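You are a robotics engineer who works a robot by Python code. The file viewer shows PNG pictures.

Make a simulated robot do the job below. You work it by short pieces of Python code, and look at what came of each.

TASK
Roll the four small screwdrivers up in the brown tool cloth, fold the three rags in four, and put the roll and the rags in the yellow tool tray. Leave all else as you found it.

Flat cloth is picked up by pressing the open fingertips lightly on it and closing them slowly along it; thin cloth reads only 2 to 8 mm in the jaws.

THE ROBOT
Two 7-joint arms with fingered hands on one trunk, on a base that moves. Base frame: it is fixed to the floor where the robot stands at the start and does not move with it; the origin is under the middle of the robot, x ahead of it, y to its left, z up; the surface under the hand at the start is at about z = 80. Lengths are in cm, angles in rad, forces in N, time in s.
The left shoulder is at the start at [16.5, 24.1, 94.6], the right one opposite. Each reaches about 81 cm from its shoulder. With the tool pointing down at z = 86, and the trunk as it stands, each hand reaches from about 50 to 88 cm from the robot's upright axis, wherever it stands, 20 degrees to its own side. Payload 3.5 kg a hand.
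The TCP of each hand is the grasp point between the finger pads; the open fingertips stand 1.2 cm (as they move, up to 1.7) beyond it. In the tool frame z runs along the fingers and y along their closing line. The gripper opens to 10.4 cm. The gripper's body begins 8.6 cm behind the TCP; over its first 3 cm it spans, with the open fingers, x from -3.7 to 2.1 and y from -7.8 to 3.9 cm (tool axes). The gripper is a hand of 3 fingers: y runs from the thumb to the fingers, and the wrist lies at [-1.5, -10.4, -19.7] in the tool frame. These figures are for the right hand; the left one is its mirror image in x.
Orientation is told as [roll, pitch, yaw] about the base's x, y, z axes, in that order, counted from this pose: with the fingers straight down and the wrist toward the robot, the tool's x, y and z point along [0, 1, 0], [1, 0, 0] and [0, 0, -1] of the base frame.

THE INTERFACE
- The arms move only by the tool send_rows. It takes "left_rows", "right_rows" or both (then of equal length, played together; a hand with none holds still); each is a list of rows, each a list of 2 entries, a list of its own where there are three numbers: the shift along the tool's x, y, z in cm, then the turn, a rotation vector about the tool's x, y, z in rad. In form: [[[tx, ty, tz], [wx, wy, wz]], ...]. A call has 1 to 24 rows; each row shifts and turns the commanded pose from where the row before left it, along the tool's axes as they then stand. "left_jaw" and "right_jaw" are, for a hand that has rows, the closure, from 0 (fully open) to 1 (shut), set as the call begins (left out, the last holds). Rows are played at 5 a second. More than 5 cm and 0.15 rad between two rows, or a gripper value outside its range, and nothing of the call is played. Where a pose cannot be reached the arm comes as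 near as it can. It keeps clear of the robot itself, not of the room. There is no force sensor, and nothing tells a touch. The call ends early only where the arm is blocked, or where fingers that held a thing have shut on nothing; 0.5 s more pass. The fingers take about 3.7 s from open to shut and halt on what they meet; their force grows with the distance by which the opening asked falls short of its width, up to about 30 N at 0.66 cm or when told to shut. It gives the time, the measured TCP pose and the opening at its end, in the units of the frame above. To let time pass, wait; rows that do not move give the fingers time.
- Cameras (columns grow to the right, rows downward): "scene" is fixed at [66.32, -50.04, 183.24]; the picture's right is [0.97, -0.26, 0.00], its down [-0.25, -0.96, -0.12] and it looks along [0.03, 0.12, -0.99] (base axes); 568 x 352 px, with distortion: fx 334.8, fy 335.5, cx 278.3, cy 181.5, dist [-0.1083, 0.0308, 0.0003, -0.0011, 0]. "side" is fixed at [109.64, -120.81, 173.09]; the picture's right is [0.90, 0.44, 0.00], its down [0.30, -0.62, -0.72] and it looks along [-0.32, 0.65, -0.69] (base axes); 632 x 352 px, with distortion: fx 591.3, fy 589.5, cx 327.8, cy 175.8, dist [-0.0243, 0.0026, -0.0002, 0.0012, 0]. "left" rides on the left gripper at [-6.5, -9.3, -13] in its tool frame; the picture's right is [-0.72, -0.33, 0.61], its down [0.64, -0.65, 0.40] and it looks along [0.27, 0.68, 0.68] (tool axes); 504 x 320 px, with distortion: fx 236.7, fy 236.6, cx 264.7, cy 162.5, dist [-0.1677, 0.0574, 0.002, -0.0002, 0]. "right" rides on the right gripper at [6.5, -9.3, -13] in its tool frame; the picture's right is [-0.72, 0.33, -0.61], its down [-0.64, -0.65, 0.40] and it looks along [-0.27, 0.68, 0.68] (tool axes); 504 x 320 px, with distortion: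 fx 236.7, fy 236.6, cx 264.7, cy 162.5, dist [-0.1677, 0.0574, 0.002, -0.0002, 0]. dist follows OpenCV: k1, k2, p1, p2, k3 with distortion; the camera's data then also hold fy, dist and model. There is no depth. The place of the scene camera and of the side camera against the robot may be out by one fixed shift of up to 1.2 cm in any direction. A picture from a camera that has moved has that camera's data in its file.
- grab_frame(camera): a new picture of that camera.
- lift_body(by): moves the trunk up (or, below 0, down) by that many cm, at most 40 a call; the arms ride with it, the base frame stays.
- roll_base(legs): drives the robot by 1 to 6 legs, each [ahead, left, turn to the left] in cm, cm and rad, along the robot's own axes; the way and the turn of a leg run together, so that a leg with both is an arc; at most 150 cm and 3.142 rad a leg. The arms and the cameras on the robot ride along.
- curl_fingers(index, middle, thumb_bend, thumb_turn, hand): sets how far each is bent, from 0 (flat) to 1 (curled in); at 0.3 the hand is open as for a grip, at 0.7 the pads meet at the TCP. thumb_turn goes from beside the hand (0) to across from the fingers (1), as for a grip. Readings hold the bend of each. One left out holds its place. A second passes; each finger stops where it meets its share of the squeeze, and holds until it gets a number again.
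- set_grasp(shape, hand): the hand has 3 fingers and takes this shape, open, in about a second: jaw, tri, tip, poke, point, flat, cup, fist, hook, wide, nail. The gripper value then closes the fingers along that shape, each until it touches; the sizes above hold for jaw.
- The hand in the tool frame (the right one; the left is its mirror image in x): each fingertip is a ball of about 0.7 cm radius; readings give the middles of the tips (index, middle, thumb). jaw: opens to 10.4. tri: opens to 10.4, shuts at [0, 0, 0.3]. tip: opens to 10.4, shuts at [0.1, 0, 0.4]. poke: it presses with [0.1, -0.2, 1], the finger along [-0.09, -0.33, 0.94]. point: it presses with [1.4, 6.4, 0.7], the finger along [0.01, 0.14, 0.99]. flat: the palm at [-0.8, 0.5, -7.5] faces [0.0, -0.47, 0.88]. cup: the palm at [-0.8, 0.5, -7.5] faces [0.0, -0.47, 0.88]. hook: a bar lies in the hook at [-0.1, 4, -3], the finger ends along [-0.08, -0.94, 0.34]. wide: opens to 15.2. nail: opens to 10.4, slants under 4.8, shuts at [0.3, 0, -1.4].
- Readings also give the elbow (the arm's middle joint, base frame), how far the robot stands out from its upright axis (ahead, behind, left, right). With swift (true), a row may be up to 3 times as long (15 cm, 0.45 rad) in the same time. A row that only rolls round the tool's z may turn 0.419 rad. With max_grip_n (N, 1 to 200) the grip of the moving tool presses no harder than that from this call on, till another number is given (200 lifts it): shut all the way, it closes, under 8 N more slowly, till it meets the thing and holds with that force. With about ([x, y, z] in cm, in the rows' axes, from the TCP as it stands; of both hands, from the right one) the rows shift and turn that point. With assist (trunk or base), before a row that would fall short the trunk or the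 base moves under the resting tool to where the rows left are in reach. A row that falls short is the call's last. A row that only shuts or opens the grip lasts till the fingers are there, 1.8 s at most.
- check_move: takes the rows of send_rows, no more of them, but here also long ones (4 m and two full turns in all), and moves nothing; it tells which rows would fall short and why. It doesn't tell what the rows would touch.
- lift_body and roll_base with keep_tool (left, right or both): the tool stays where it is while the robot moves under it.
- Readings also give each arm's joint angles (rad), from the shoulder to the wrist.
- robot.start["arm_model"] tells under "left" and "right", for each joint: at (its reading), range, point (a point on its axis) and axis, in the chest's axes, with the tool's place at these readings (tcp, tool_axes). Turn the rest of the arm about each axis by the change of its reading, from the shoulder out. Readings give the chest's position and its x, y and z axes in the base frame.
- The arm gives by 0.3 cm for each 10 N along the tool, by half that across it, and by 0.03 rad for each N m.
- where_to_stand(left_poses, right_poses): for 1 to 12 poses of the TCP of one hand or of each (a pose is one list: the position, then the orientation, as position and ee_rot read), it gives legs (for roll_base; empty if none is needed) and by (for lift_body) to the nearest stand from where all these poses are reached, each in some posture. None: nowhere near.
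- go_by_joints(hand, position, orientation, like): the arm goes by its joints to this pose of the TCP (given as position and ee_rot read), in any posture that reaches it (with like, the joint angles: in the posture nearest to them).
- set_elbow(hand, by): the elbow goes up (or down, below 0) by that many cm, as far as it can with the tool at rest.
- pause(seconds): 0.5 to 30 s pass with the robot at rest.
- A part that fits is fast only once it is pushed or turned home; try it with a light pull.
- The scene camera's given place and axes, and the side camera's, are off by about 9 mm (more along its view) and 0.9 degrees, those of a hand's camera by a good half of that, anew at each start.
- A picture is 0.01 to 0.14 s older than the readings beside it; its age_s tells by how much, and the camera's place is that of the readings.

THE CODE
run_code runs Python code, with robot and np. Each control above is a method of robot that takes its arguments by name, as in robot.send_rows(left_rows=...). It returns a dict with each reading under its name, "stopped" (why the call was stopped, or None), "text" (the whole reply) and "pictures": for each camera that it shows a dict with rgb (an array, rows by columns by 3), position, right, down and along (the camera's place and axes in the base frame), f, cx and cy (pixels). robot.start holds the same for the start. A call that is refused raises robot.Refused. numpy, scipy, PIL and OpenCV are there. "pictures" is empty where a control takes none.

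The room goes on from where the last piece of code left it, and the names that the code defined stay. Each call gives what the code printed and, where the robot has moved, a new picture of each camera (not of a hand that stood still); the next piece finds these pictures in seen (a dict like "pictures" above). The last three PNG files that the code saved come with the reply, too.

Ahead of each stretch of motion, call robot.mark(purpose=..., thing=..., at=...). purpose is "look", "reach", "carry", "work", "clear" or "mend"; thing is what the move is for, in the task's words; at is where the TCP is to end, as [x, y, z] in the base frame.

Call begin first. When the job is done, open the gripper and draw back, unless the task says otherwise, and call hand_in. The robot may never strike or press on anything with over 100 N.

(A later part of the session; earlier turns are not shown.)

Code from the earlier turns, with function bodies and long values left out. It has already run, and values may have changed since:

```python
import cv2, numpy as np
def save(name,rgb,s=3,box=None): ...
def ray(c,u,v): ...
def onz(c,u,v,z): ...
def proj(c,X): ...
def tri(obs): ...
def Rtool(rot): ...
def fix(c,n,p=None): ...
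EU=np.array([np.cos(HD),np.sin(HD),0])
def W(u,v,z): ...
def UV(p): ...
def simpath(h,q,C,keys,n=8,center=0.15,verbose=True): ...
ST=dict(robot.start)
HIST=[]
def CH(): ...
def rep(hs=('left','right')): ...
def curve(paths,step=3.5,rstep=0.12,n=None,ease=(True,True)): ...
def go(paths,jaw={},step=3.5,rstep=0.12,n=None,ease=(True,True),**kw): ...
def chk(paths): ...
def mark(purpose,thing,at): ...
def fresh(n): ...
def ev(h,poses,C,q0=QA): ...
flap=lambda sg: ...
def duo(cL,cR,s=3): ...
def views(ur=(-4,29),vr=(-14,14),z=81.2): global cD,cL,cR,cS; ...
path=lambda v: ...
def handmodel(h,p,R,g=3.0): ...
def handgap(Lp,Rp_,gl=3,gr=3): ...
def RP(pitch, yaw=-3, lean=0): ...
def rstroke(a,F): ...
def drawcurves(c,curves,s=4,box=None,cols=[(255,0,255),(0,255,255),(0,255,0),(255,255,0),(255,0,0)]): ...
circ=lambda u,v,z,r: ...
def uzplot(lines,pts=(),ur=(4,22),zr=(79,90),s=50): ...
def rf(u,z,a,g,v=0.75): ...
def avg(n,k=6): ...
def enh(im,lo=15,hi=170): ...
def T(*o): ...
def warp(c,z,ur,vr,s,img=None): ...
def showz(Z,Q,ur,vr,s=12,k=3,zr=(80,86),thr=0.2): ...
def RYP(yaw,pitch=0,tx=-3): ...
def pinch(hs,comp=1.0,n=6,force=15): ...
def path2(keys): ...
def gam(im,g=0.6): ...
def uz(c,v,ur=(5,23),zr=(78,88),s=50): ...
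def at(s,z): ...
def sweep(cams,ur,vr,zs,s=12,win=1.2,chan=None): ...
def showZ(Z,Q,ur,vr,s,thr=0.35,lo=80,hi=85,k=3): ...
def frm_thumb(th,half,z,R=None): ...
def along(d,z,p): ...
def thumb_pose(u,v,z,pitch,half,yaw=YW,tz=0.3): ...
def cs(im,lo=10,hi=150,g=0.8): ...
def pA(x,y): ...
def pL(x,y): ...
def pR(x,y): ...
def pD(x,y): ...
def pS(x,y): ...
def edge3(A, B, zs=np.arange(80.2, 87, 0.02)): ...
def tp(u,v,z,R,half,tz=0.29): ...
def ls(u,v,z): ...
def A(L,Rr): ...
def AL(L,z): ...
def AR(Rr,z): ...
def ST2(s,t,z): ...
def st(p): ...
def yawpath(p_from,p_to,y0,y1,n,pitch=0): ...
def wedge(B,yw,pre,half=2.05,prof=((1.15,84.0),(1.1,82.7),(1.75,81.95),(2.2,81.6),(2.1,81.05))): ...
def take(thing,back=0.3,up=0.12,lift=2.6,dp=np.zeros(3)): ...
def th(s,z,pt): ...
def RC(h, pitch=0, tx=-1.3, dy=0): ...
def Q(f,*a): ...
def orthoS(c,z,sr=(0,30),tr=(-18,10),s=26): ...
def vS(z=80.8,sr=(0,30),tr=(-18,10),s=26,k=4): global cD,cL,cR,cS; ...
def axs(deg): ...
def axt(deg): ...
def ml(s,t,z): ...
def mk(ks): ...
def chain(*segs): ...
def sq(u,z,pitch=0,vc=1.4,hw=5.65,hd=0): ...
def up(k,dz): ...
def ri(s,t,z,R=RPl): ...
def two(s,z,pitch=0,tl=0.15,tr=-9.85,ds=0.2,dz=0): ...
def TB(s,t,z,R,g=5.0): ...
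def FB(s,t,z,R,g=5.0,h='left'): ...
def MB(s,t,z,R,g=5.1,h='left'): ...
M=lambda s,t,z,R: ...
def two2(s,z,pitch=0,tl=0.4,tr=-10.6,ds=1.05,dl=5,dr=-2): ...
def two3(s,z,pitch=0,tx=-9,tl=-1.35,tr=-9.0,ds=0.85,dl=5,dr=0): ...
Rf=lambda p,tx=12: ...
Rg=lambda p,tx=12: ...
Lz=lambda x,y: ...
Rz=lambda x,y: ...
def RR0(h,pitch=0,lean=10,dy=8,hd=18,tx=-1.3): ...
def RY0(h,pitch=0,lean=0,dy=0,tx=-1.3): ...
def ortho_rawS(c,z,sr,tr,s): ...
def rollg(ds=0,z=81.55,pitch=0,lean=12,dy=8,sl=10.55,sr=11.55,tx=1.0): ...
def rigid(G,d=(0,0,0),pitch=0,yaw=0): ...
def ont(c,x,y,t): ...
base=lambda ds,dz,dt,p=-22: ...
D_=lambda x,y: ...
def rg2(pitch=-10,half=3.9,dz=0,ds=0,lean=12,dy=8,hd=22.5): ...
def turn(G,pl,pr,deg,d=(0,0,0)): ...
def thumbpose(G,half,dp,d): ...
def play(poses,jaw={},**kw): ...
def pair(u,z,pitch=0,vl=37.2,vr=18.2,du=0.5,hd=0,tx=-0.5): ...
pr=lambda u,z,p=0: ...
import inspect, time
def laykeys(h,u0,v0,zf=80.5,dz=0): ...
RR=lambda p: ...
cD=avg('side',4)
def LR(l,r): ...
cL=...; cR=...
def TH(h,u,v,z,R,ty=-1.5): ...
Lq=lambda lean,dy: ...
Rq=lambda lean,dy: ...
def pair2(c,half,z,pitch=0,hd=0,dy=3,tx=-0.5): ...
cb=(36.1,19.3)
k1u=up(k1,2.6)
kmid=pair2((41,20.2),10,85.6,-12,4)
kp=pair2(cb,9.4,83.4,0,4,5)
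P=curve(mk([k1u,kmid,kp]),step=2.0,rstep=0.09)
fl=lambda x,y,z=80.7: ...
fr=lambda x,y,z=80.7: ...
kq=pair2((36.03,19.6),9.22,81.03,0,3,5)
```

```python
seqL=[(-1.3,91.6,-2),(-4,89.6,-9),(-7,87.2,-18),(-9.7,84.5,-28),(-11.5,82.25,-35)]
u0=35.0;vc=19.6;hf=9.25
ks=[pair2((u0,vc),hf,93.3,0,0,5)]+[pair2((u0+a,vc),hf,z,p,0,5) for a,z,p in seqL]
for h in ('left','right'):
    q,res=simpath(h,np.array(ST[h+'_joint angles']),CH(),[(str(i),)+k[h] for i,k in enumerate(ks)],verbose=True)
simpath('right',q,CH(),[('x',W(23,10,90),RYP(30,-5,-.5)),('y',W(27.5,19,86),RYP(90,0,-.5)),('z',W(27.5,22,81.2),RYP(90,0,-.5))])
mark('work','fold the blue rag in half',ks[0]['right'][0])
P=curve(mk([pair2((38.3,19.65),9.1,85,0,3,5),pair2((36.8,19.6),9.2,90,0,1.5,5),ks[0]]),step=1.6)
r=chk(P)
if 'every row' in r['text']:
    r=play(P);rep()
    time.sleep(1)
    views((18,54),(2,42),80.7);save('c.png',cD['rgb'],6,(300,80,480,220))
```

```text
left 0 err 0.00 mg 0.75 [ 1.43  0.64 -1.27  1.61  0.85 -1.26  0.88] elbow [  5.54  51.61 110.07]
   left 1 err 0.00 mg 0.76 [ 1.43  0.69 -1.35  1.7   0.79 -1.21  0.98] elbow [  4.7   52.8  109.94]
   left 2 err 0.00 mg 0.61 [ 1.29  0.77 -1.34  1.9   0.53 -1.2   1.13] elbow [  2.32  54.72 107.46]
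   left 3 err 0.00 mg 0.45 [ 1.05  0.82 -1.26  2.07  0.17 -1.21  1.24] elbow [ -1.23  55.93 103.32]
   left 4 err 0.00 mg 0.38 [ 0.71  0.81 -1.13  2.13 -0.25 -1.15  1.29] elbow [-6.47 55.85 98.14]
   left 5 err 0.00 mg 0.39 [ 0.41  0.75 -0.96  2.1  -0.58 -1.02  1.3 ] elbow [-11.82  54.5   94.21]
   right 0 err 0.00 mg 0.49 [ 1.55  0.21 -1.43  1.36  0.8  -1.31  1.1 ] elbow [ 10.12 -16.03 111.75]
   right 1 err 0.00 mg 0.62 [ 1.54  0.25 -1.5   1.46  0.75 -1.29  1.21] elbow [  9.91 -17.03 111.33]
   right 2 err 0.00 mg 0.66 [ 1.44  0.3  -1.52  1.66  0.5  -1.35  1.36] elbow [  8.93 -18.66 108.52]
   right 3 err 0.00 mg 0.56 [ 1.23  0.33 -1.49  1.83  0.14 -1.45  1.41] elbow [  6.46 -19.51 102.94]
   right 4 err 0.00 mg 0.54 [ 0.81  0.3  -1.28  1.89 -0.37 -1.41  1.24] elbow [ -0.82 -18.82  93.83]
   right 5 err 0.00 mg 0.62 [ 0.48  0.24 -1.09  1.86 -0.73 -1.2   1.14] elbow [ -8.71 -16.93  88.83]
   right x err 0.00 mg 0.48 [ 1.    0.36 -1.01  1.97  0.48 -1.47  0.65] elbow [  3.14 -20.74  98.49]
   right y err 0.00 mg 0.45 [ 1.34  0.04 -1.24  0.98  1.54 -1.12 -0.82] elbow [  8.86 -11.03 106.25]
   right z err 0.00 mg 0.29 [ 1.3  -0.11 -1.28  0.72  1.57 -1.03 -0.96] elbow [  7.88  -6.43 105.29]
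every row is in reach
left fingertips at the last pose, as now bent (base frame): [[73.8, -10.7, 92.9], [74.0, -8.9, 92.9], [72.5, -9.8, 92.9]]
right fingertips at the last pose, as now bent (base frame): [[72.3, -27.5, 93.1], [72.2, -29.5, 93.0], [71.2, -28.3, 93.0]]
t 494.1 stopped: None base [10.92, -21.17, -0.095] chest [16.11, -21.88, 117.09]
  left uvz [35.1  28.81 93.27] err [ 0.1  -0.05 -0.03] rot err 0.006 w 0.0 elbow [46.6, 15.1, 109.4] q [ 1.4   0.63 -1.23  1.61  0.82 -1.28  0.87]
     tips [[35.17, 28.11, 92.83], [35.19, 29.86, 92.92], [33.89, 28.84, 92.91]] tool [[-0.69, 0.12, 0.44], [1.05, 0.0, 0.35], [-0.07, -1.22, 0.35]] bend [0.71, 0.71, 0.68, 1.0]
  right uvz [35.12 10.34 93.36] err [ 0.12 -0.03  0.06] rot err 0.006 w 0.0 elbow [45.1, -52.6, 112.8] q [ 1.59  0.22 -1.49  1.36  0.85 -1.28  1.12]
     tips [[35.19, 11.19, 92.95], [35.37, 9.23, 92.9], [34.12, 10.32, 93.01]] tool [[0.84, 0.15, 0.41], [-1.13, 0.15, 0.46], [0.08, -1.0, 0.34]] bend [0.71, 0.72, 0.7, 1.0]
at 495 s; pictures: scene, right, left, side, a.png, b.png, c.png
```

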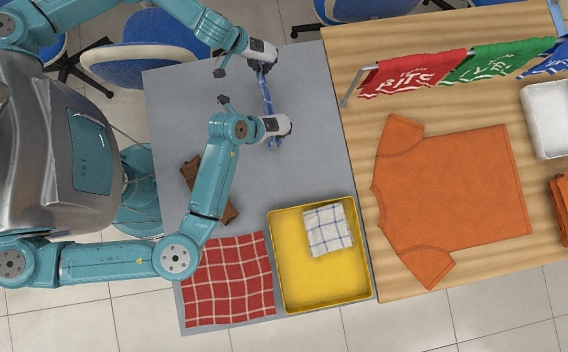

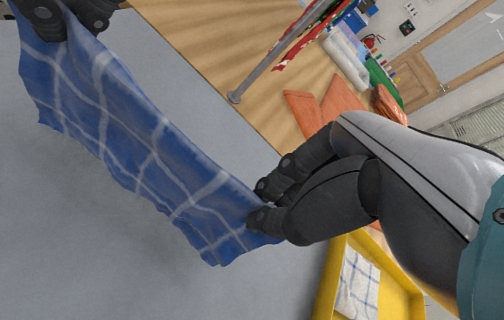

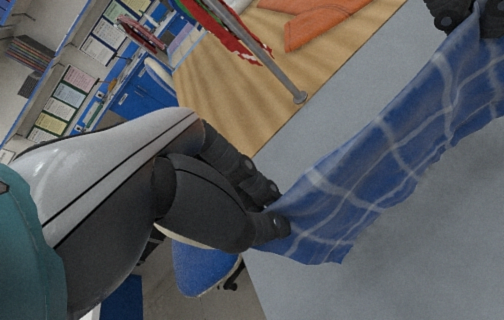

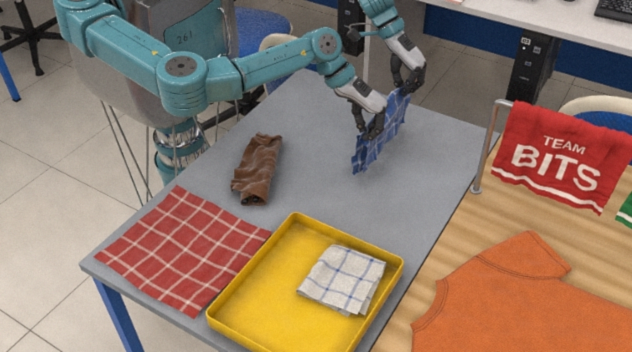

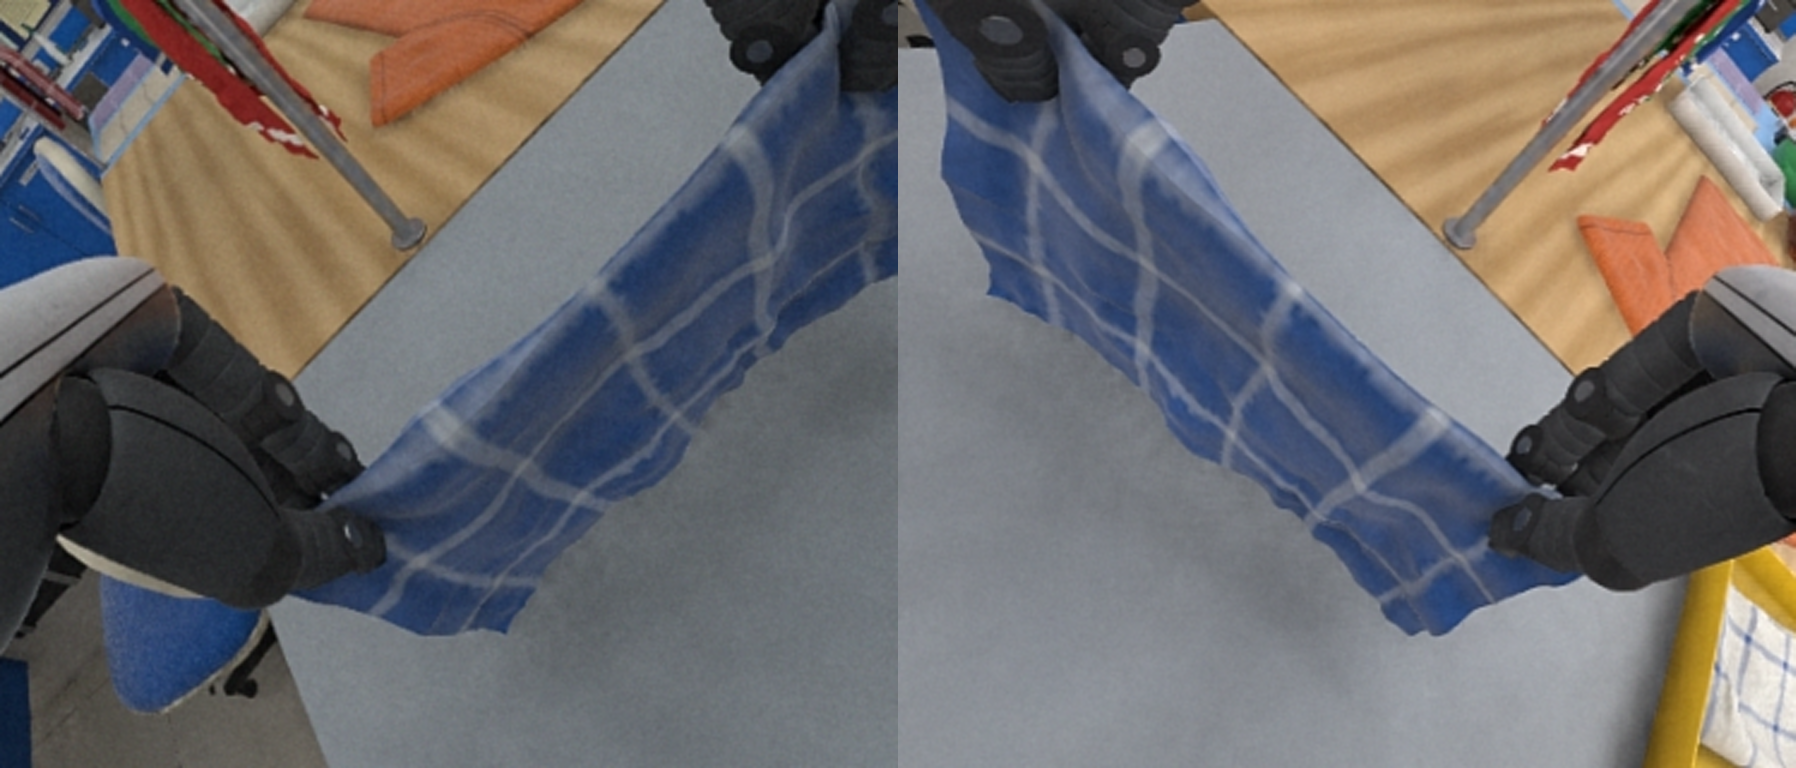

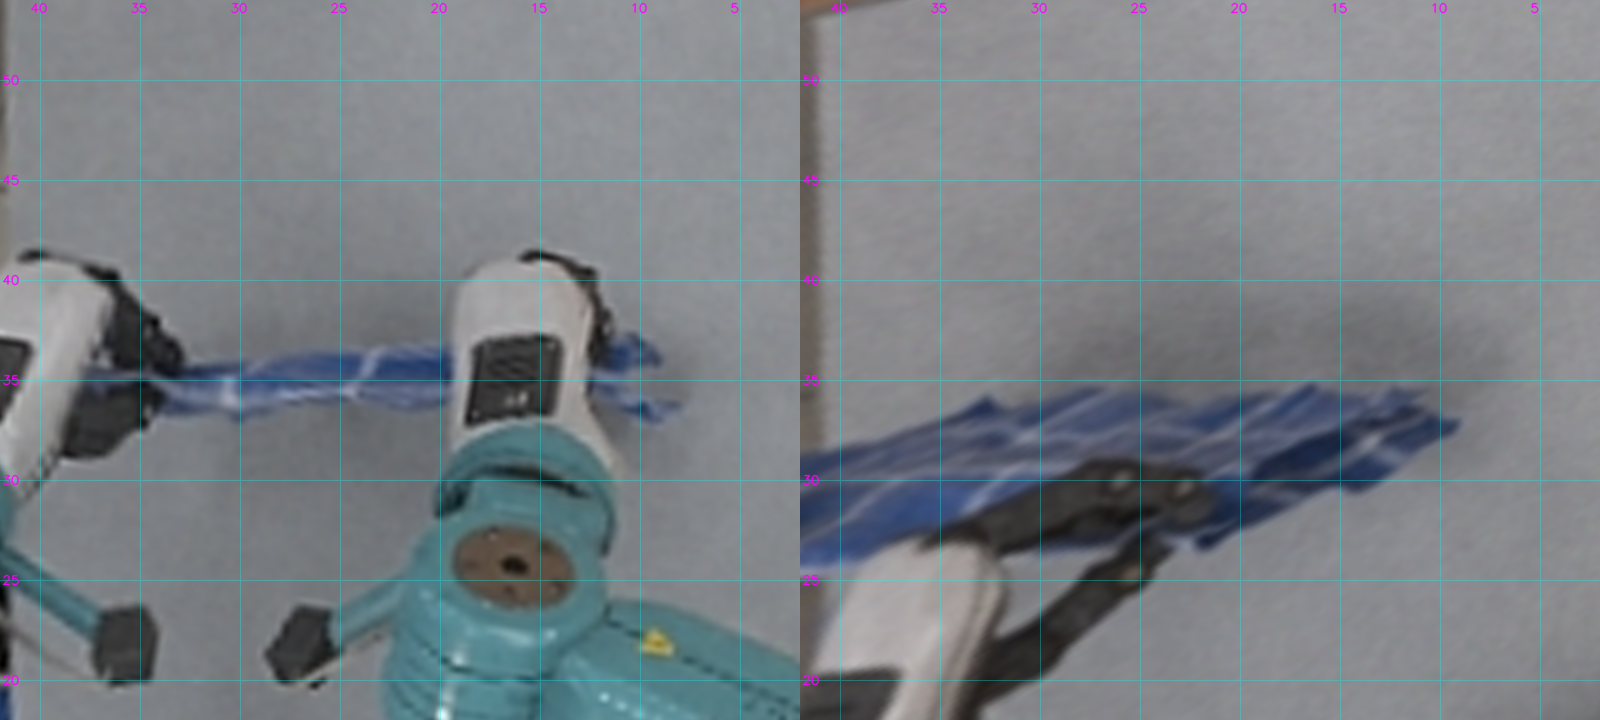

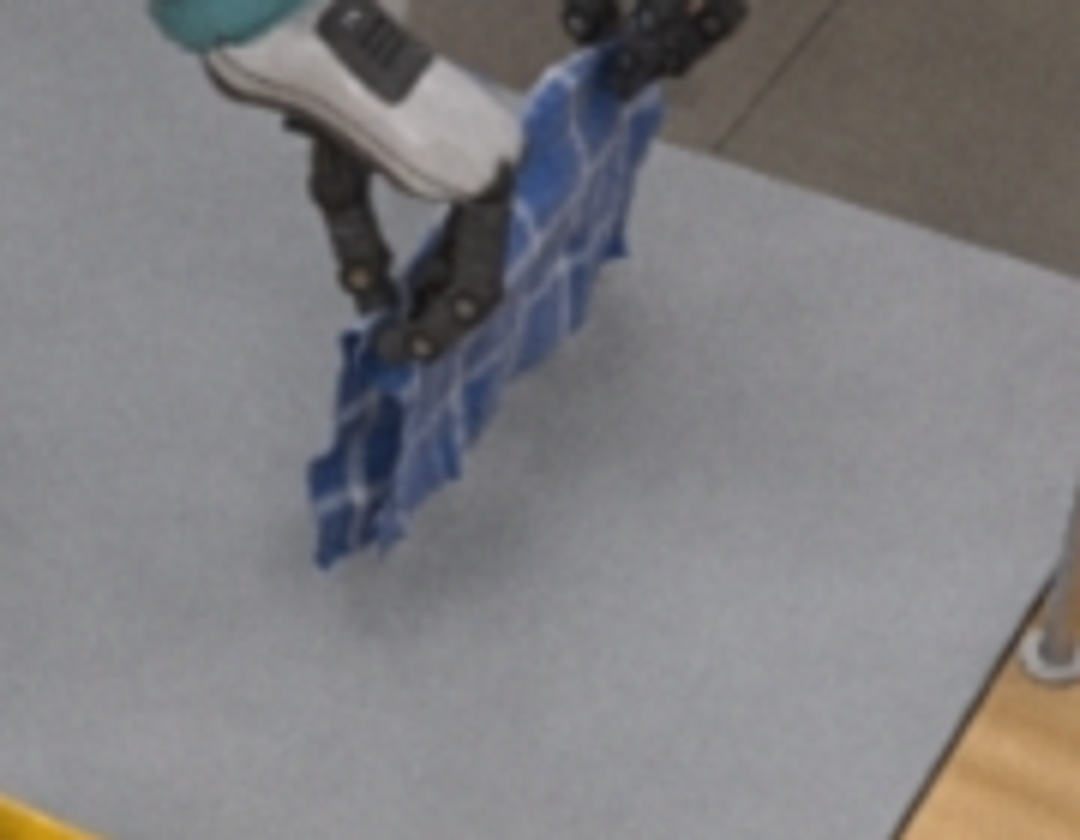

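```python
cS=avg('scene',4);cD=avg('side',4)
save('a.png',cS['rgb'],6,(60,0,240,110));save('b.png',cD['rgb'],6,(230,10,390,110))
# calibrate sim on the tray lay-down (actual elbow z 99.3)
q0=np.array([1.57,0.44,-1.48,0.61,0.85,-0.27,0.65])
simpath('right',q0,CH(),[('a',W(50,-18.5,90.6),RR(-34)),('b',W(41.2,-18.4,82.95),RR(-34))])
for u0,pf,vc,dy in ((36,-24,19.6,5),(38,-26,17,5),(38,-30,15,5),(36,-24,19.6,12)):
    print(u0,pf,vc,dy)
    ks=[pair2((u0+a,vc),hf,z,p*pf/-35,0,dy) for a,z,p in seqL]
    q,res=simpath('left',np.array(ST['left_joint angles']),CH(),[(str(i),)+k['left'] for i,k in enumerate(ks)],verbose=False)
    simpath('left',q,CH(),[('end',)+ks[-1]['left']])
```

```text
right a err 0.00 mg 0.67 [ 1.17  0.61 -1.04  1.08  0.17 -0.44  0.99] elbow [  3.45 -27.56 104.02]
   right b err 0.00 mg 1.03 [ 0.75  0.7  -0.8   1.42 -0.17 -0.51  1.16] elbow [ -4.23 -30.23  97.63]
36 -24 19.6 5
   left end err 0.00 mg 0.41 [ 0.54  0.74 -0.94  2.1  -0.21 -1.12  1.13] elbow [-8.83 54.37 95.26]
38 -26 17 5
   left end err 0.00 mg 0.50 [ 0.56  0.62 -0.94  2.02 -0.27 -1.11  1.09] elbow [-7.65 51.47 93.62]
38 -30 15 5
   left end err 0.00 mg 0.52 [ 0.49  0.53 -0.91  1.99 -0.41 -1.08  1.08] elbow [-8.85 49.17 91.69]
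36 -24 19.6 12
   left end err 0.00 mg 0.41 [ 0.58  0.79 -0.97  2.1  -0.15 -1.03  1.05] elbow [-8.52 55.61 96.56]
at 495 s; pictures: a.png, b.png
```

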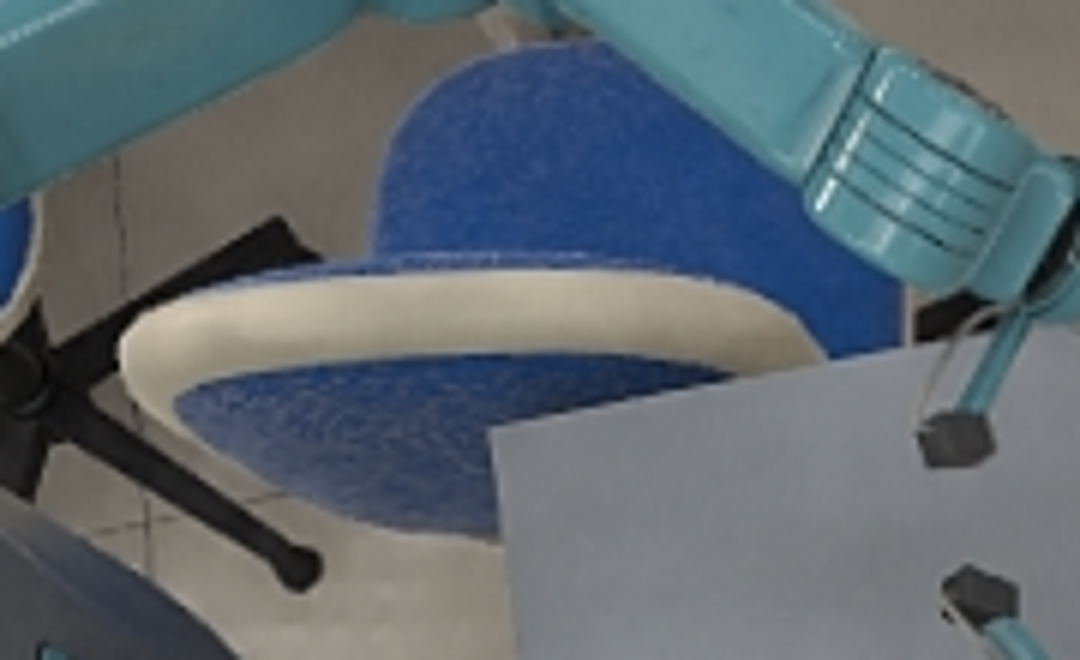

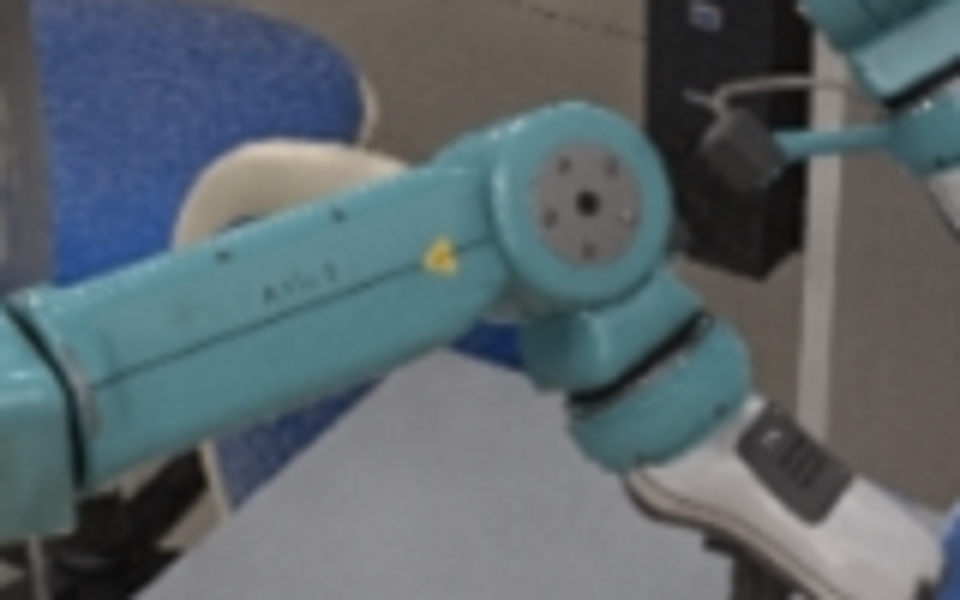

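```python
sc=np.array([(175,400),(200,383),(250,370),(350,358),(450,352),(550,353),(650,362),(720,375)])/6+[60,0]
sd=np.array([(190,100),(205,55),(240,40),(270,44),(300,55),(350,78),(385,105)])/3+[200,40]
from scipy.interpolate import interp1d
fsc=interp1d(sc[:,0],sc[:,1],fill_value='extrapolate')
for p in sd:
    o,d=ray(cD,*p);ts=np.linspace(140,260,1200);X=o+ts[:,None]*d;uv=proj(cS,X);e=np.abs(uv[:,1]-fsc(uv[:,0]));i=e.argmin();print(UV(X[i]).round(1),uv[i].round(1))
```

```text
[-32.4  59.7  57.2] [88.7 67. ]
[-24.5  53.4  69.3] [92.7 64.3]
[-17.   50.   75.4] [105.   61.3]
[-12.2  48.7  77.2] [116.5  59.9]
[-7.9 47.8 77.8] [128.3  59.1]
[-0.9 46.2 78.3] [148.5  58.8]
[ 3.5 45.6 77. ] [163.   59.9]
at 495 s; pictures: none, as the robot has not moved
```

```python
cand=[(s,p) for s,p in HIST if abs(s['time']-449.5)<0.3]
print(len(cand),[list(p.keys()) for s,p in cand])
c_=None
for s,p in cand:
    if 'right' in p: c_=fix(p['right'],'right')
if c_ is None:
    s=[s for s,p in HIST if s['time']<450][-1] if HIST else None
    R_=RYP(90,0,-0.5);p_=W(11.01,29.39,88.05);cn=fresh('right');Rn=Rtool(ST['right_ee_rot']);pn=np.array(ST['right_position'])
    c_=dict(cn)
    for k in ('right','down','along'): c_[k]=R_@Rn.T@np.array(cn[k])
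    c_['position']=p_+R_@Rn.T@(np.array(cn['position'])-pn)
    print([k for k in cn if k!='rgb'])
so=np.array([(120,350),(150,305),(250,285),(450,272),(600,272),(700,283),(770,310),(820,355)])/6+[60,0]
fso=interp1d(so[:,0],so[:,1],fill_value='extrapolate')
for p in ((185,0),(213,30),(238,65),(250,100),(253,125)):
    o,d=ray(c_,*p);ts=np.linspace(15,70,1200);X=o+ts[:,None]*d;uv=proj(cS,X);e=np.abs(uv[:,1]-fso(uv[:,0]));i=e.argmin();print(UV(X[i]).round(1),uv[i].round(1),e[i].round(2))
```

```text
0 []
['position', 'right', 'down', 'along', 'f', 'cx', 'cy', 'fy', 'dist', 'model', 'age_s']
[-8.9 48.5 85.3] [115.   46.6] 0.01
[-3.7 47.8 85.3] [131.3  45.6] 0.01
[ 1.6 47.3 84.3] [148.9  45.3] 0.01
[ 5.9 48.  81. ] [165.5  45.9] 0.0
[ 9.1 48.8 77.3] [178.   47.7] 0.02
at 495 s; pictures: none, as the robot has not moved
```

```python
u0=35.3;vc=19.6
seqB=[(0.1,92.6,-9),(-0.9,91.1,-15),(-3.5,88.9,-19),(-6.5,86.5,-23),(-9.1,84.1,-27),(-10.8,82.2,-30)]
ks=[pair2((u0+a,vc),hf,z,p,0,6) for a,z,p in seqB]
mark('work','fold the blue rag in half',ks[-1]['right'][0])
P=curve(mk(ks),step=1.5,rstep=0.08)
print(len(P['left']),min(handgap(a,b,1,1)[0] for a,b in zip(P['left'],P['right'])))
r=chk(P)
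if 'every row' in r['text']:
    r=play(P);rep()
    views((12,42),(2,38),80.9);save('c.png',cD['rgb'],6,(270,70,450,210))
```

```text
15 2.1
every row is in reach
left fingertips at the last pose, as now bent (base frame): [[63.5, -9.8, 81.9], [63.8, -8.0, 81.9], [62.5, -8.9, 81.2]]
right fingertips at the last pose, as now bent (base frame): [[62.0, -26.6, 81.9], [62.0, -28.6, 82.0], [61.0, -27.4, 81.4]]
t 498.8 stopped: None base [10.92, -21.17, -0.095] chest [16.1, -21.88, 117.13]
  left uvz [24.61 28.78 82.19] err [ 0.11 -0.08 -0.01] rot err 0.006 w 0.0 elbow [36.5, 21.2, 100.0] q [ 0.84  0.85 -1.39  2.09 -0.37 -1.16  1.5 ]
     tips [[24.88, 28.08, 81.83], [24.88, 29.82, 81.94], [23.73, 28.84, 81.27]] tool [[-0.69, 0.12, 0.44], [1.05, 0.0, 0.35], [-0.07, -1.22, 0.35]] bend [0.71, 0.71, 0.68, 1.0]
  right uvz [24.63 10.35 82.2 ] err [ 0.13 -0.02  0.  ] rot err 0.006 w 0.0 elbow [41.1, -55.0, 102.7] q [ 1.26  0.31 -1.86  1.85 -0.17 -1.51  1.77]
     tips [[24.82, 11.18, 81.97], [25.1, 9.24, 81.93], [23.94, 10.32, 81.4]] tool [[0.82, 0.13, 0.29], [-1.13, 0.15, 0.46], [0.08, -1.0, 0.34]] bend [0.71, 0.71, 0.7, 1.0]
at 499 s; pictures: scene, right, left, side, a.png, b.png, c.png
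```

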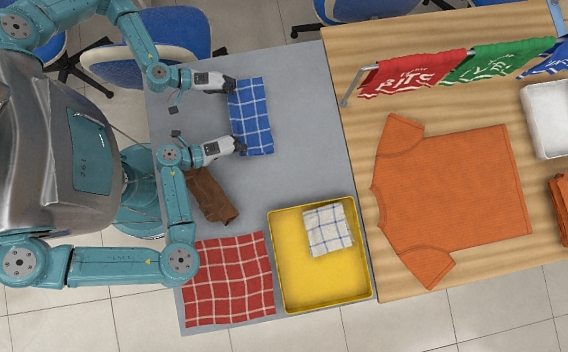

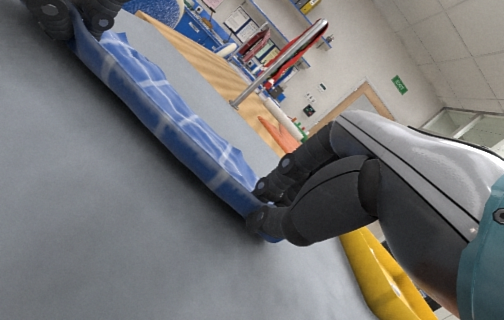

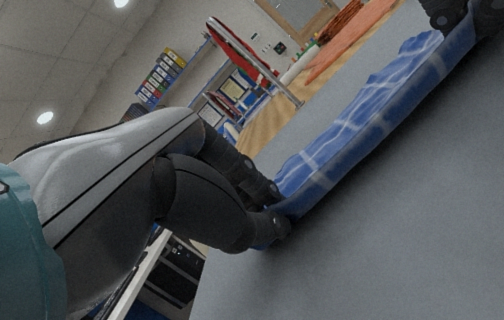

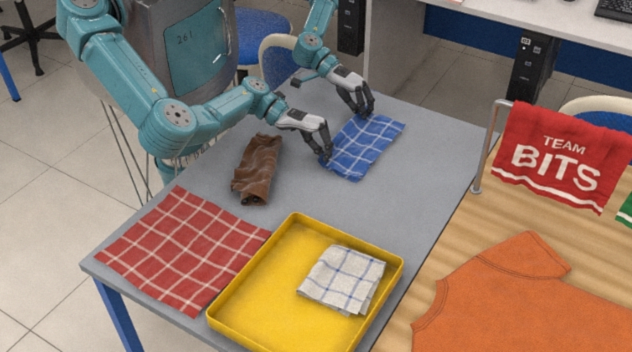

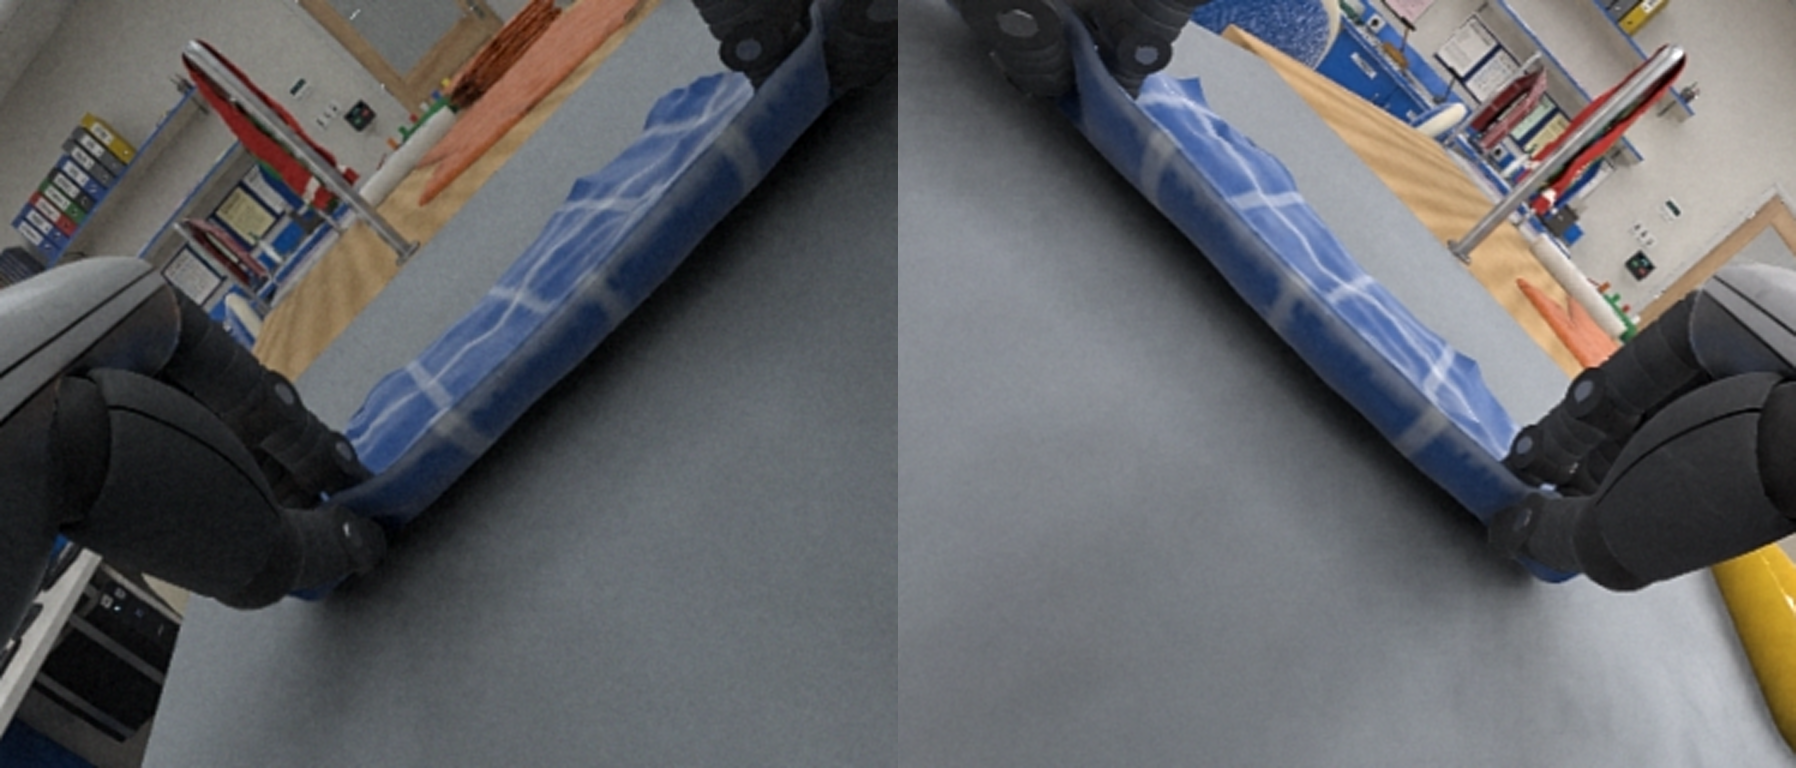

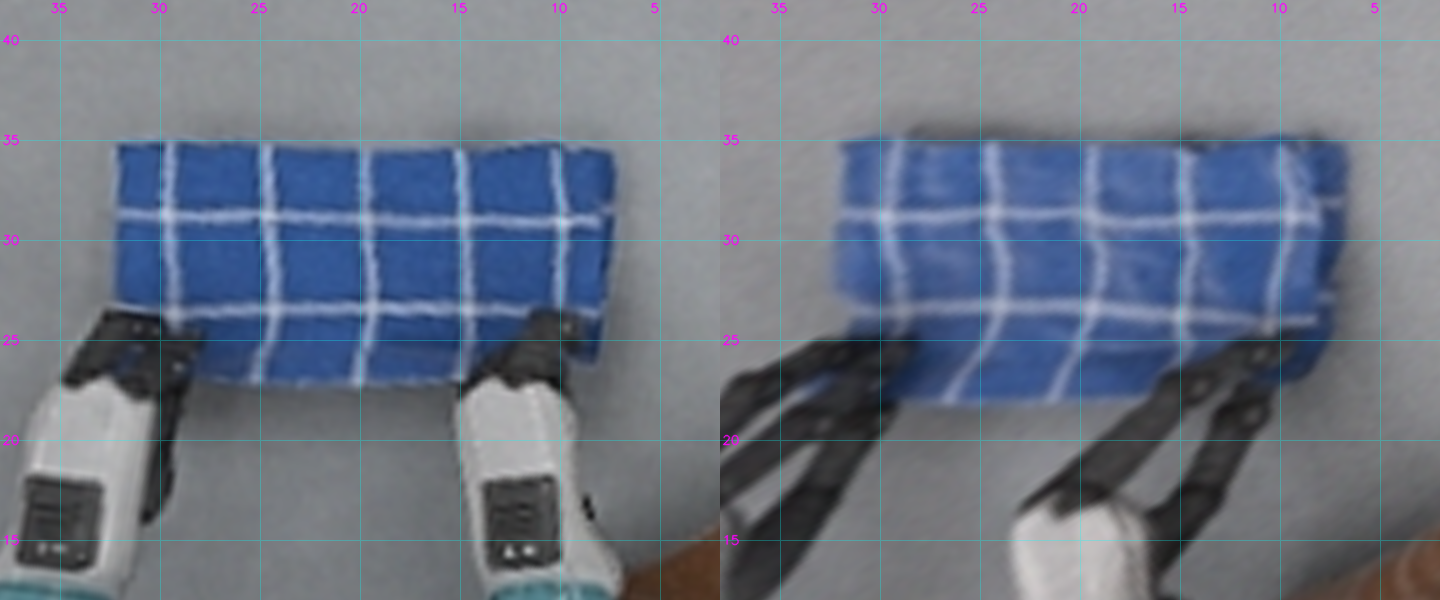

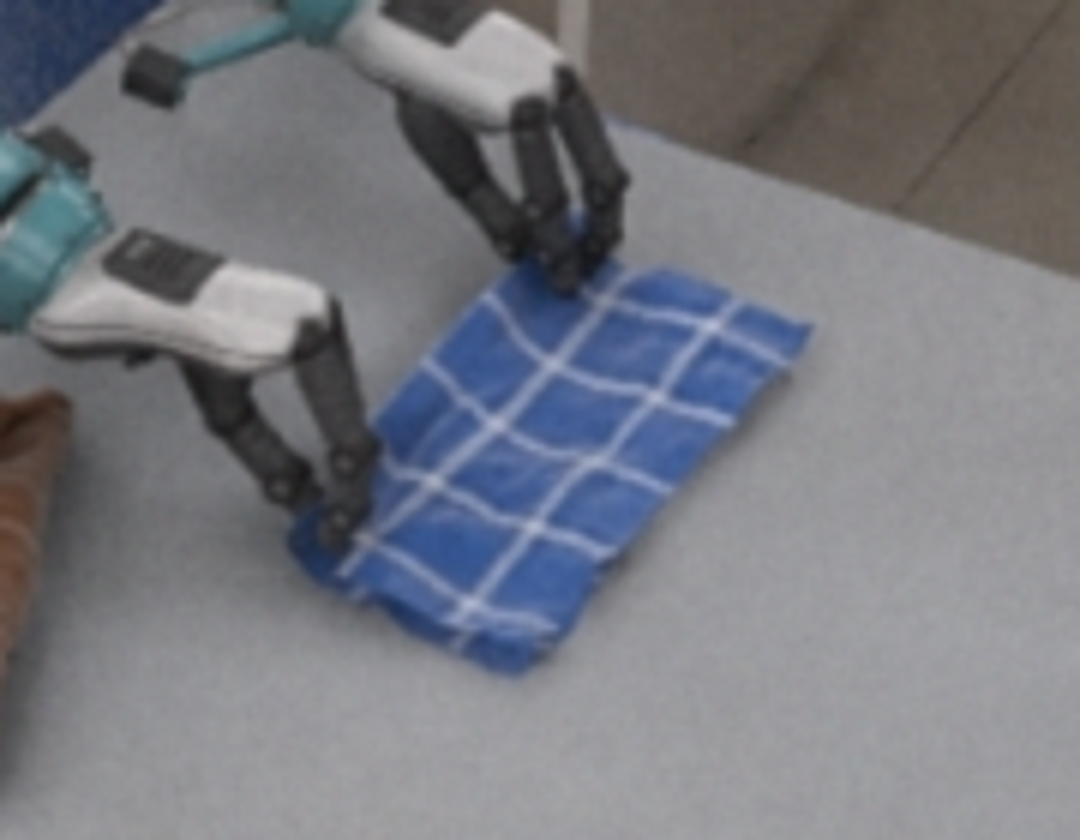

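```python
ul=24.5
mark('clear','blue rag',W(ul-2.8,10.3,84.2))
seqR=[(-0.05,82.35,-29),(-0.2,82.45,-27),(-0.5,82.55,-25),(-1.8,82.8,-21),(-2.8,84.2,-15)]
r=play(mk([pair2((ul+a,vc),hf,z,p,0,6) for a,z,p in seqR]),{'left':0.62,'right':0.62})
mark('reach','blue rag',W(28.4,19.7,84))
P=curve({'right':[(W(22,10.6,87),RYP(14,-8,-.5)),(W(25.5,15.5,88),RYP(55,-2,-.5)),(W(28.4,19.7,84),RYP(90,0,-.5))],
         'left':[(W(21.8,30.5,87.5),RY0('left',-8,0,5)),(W(21,37,90.5),RY0('left',-3,0,2)),(W(20,40,92),RY0('left',0,0,0))]},step=3.0,rstep=0.125,ease=(False,True))
print(len(P['left']),[handgap(a,b,3.4,3.4)[0] for a,b in zip(P['left'],P['right'])])
r=chk(P)
if 'every row' in r['text']:
    r=play(P,{'right':0.5});rep()
    views((14,42),(2,38),80.9);save('c.png',cD['rgb'],6,(270,70,450,210))
```

```text
14 [4.1, 5.9, 7.6, 9.3, 10.9, 12.4, 13.8, 14.3, 14.2, 14.1, 14.1, 14.2, 14.3, 14.3]
every row is in reach
left fingertips at the last pose, as now bent (base frame): [[62.5, 1.6, 91.7], [62.7, 3.3, 91.7], [57.1, 2.7, 91.6]]
right fingertips at the last pose, as now bent (base frame): [[66.1, -15.7, 83.7], [67.8, -15.9, 83.7], [66.2, -21.3, 83.7]]
t 504.5 stopped: None base [10.92, -21.17, -0.095] chest [16.1, -21.88, 117.15]
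  left uvz [20.06 39.94 91.99] err [ 0.06 -0.06 -0.01] rot err 0.005 w 4.0 elbow [33.9, 28.4, 111.2] q [ 1.16  1.24 -1.14  2.28  0.79 -1.26  1.09]
     tips [[22.76, 39.39, 91.68], [22.78, 41.11, 91.65], [17.36, 39.85, 91.68]] tool [[-0.56, 2.69, 0.37], [1.16, 2.71, 0.39], [-0.08, -2.71, 0.25]] bend [0.55, 0.55, 0.54, 1.0]
  right uvz [28.49 19.63 84.04] err [ 0.08 -0.07  0.04] rot err 0.006 w 4.99 elbow [44.9, -45.9, 108.2] q [ 1.43  0.   -1.48  0.83  1.8  -0.98 -0.93]
     tips [[27.76, 22.9, 83.71], [29.59, 22.9, 83.71], [28.48, 16.23, 83.66]] tool [[0.74, 3.26, 0.37], [-1.09, 3.27, 0.37], [-0.01, -3.41, 0.34]] bend [0.5, 0.5, 0.53, 1.0]
at 505 s; pictures: scene, right, left, side, a.png, b.png, c.png
```

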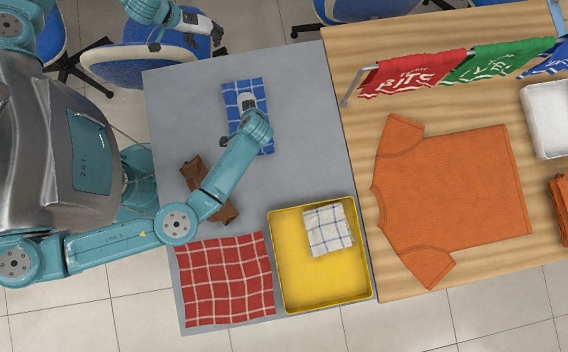

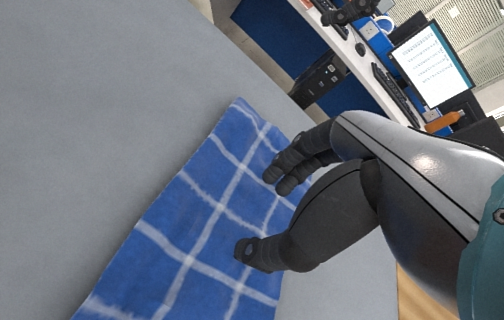

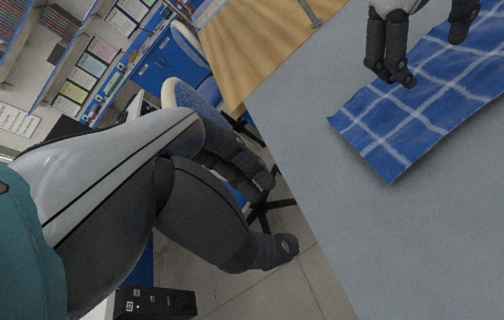

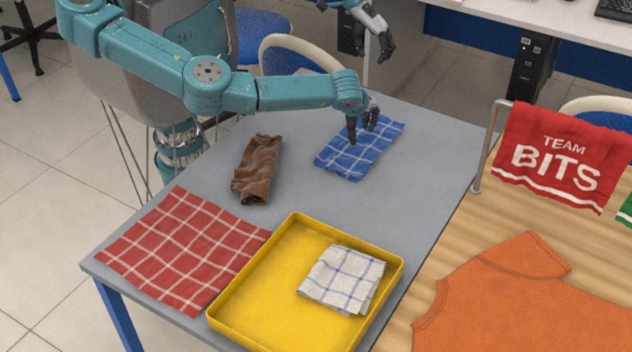

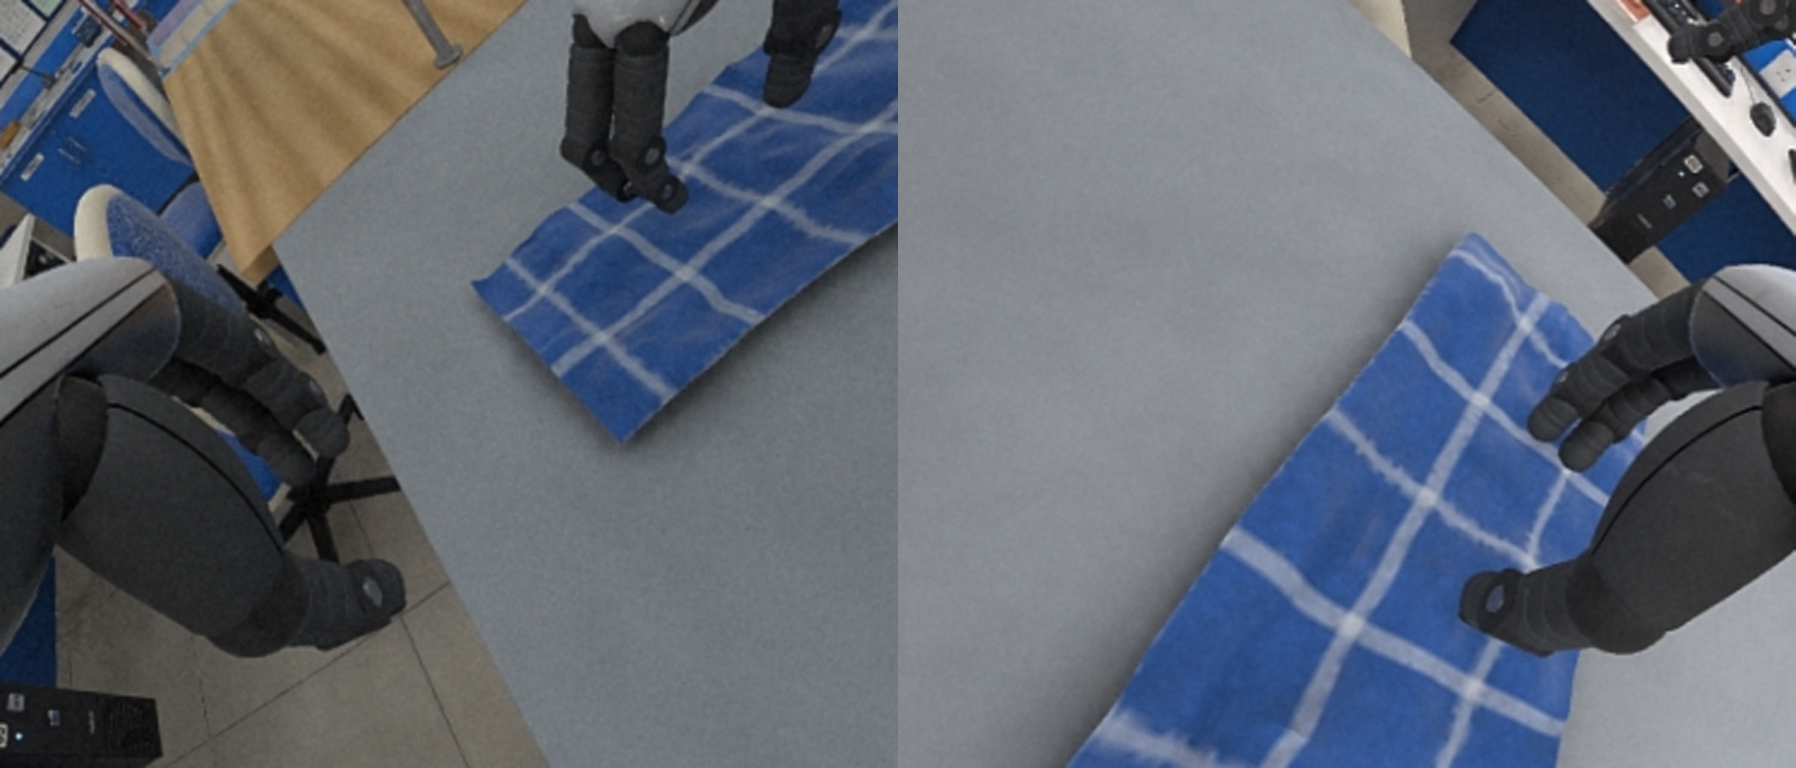

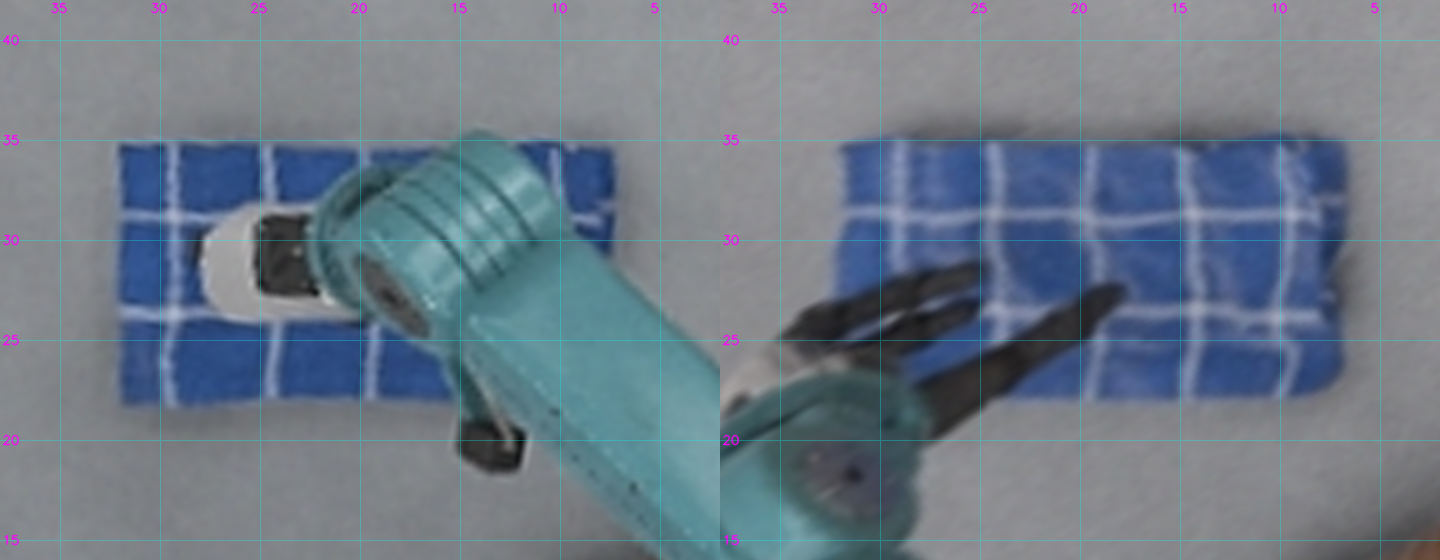

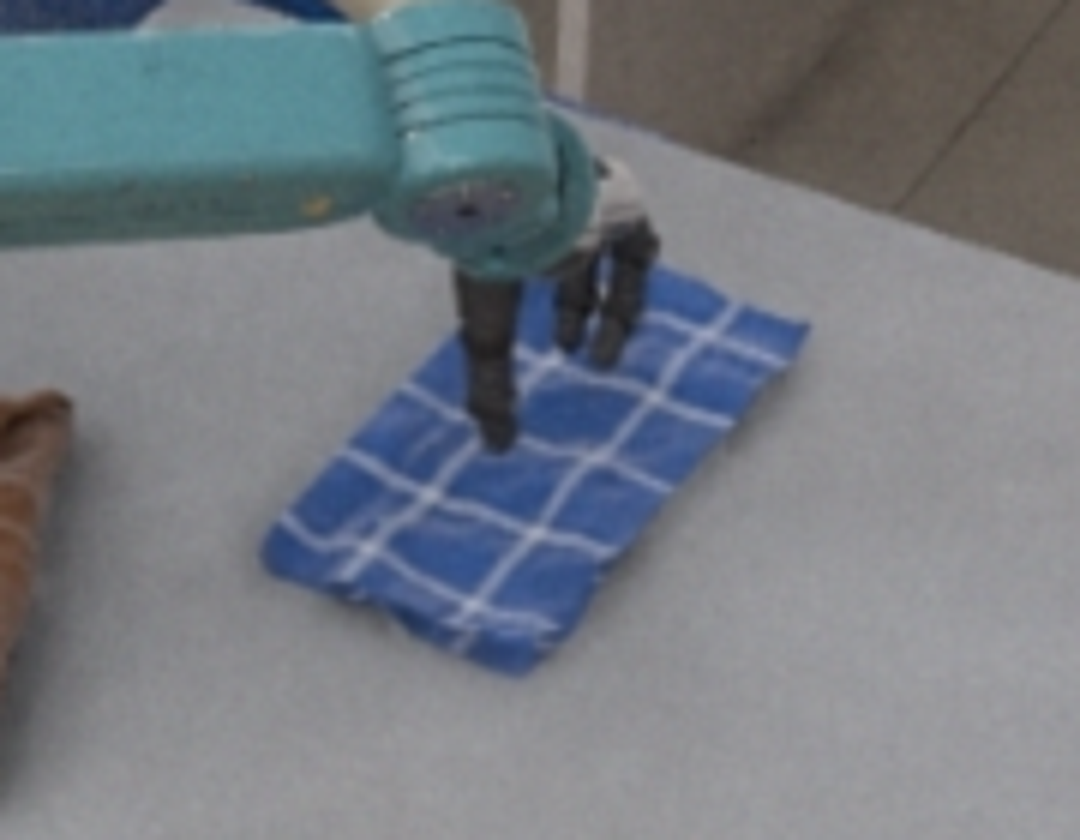

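```python
R90=RYP(90,0,-.5)
mark('reach','blue rag',W(28.05,19.7,81.2))
r=go({'right':[(W(28.05,19.7,82.3),R90),(W(28.05,19.7,81.2),R90)]},n=5,ease=(False,True));rep(('right',))
mark('work','fold the blue rag in four',W(28.05,22.3,81.2))
pinch(('right',),2.6,12,12);rep(('right',))
views((14,42),(2,38),80.9);save('c.png',cD['rgb'],6,(270,70,450,210))
```

```text
t 505.8 stopped: None base [10.92, -21.17, -0.095] chest [16.06, -21.87, 117.16]
  right uvz [28.15 19.69 81.38] err [ 0.1  -0.02  0.18] rot err 0.004 w 5.02 elbow [44.4, -45.2, 106.8] q [ 1.38 -0.02 -1.48  0.78  1.79 -0.95 -0.97]
     tips [[27.42, 22.96, 81.05], [29.25, 22.96, 81.05], [28.15, 16.29, 81.0]] tool [[0.74, 3.26, 0.37], [-1.09, 3.27, 0.37], [-0.01, -3.41, 0.34]] bend [0.5, 0.5, 0.52, 1.0]
t 508.7 stopped: None base [10.92, -21.17, -0.095] chest [16.06, -21.88, 117.15]
  right uvz [28.21 22.29 81.46] err [ 0.15 -0.03  0.26] rot err 0.006 w 0.0 elbow [44.2, -41.8, 107.0] q [ 1.38 -0.13 -1.46  0.64  1.79 -0.96 -1.01]
     tips [[27.67, 22.5, 81.07], [29.33, 22.26, 80.97], [28.19, 20.94, 80.97]] tool [[0.54, 0.2, 0.39], [-1.12, -0.03, 0.49], [0.01, -1.35, 0.47]] bend [0.7, 0.71, 0.7, 1.0]
at 509 s; pictures: scene, right, side, a.png, b.png, c.png
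```

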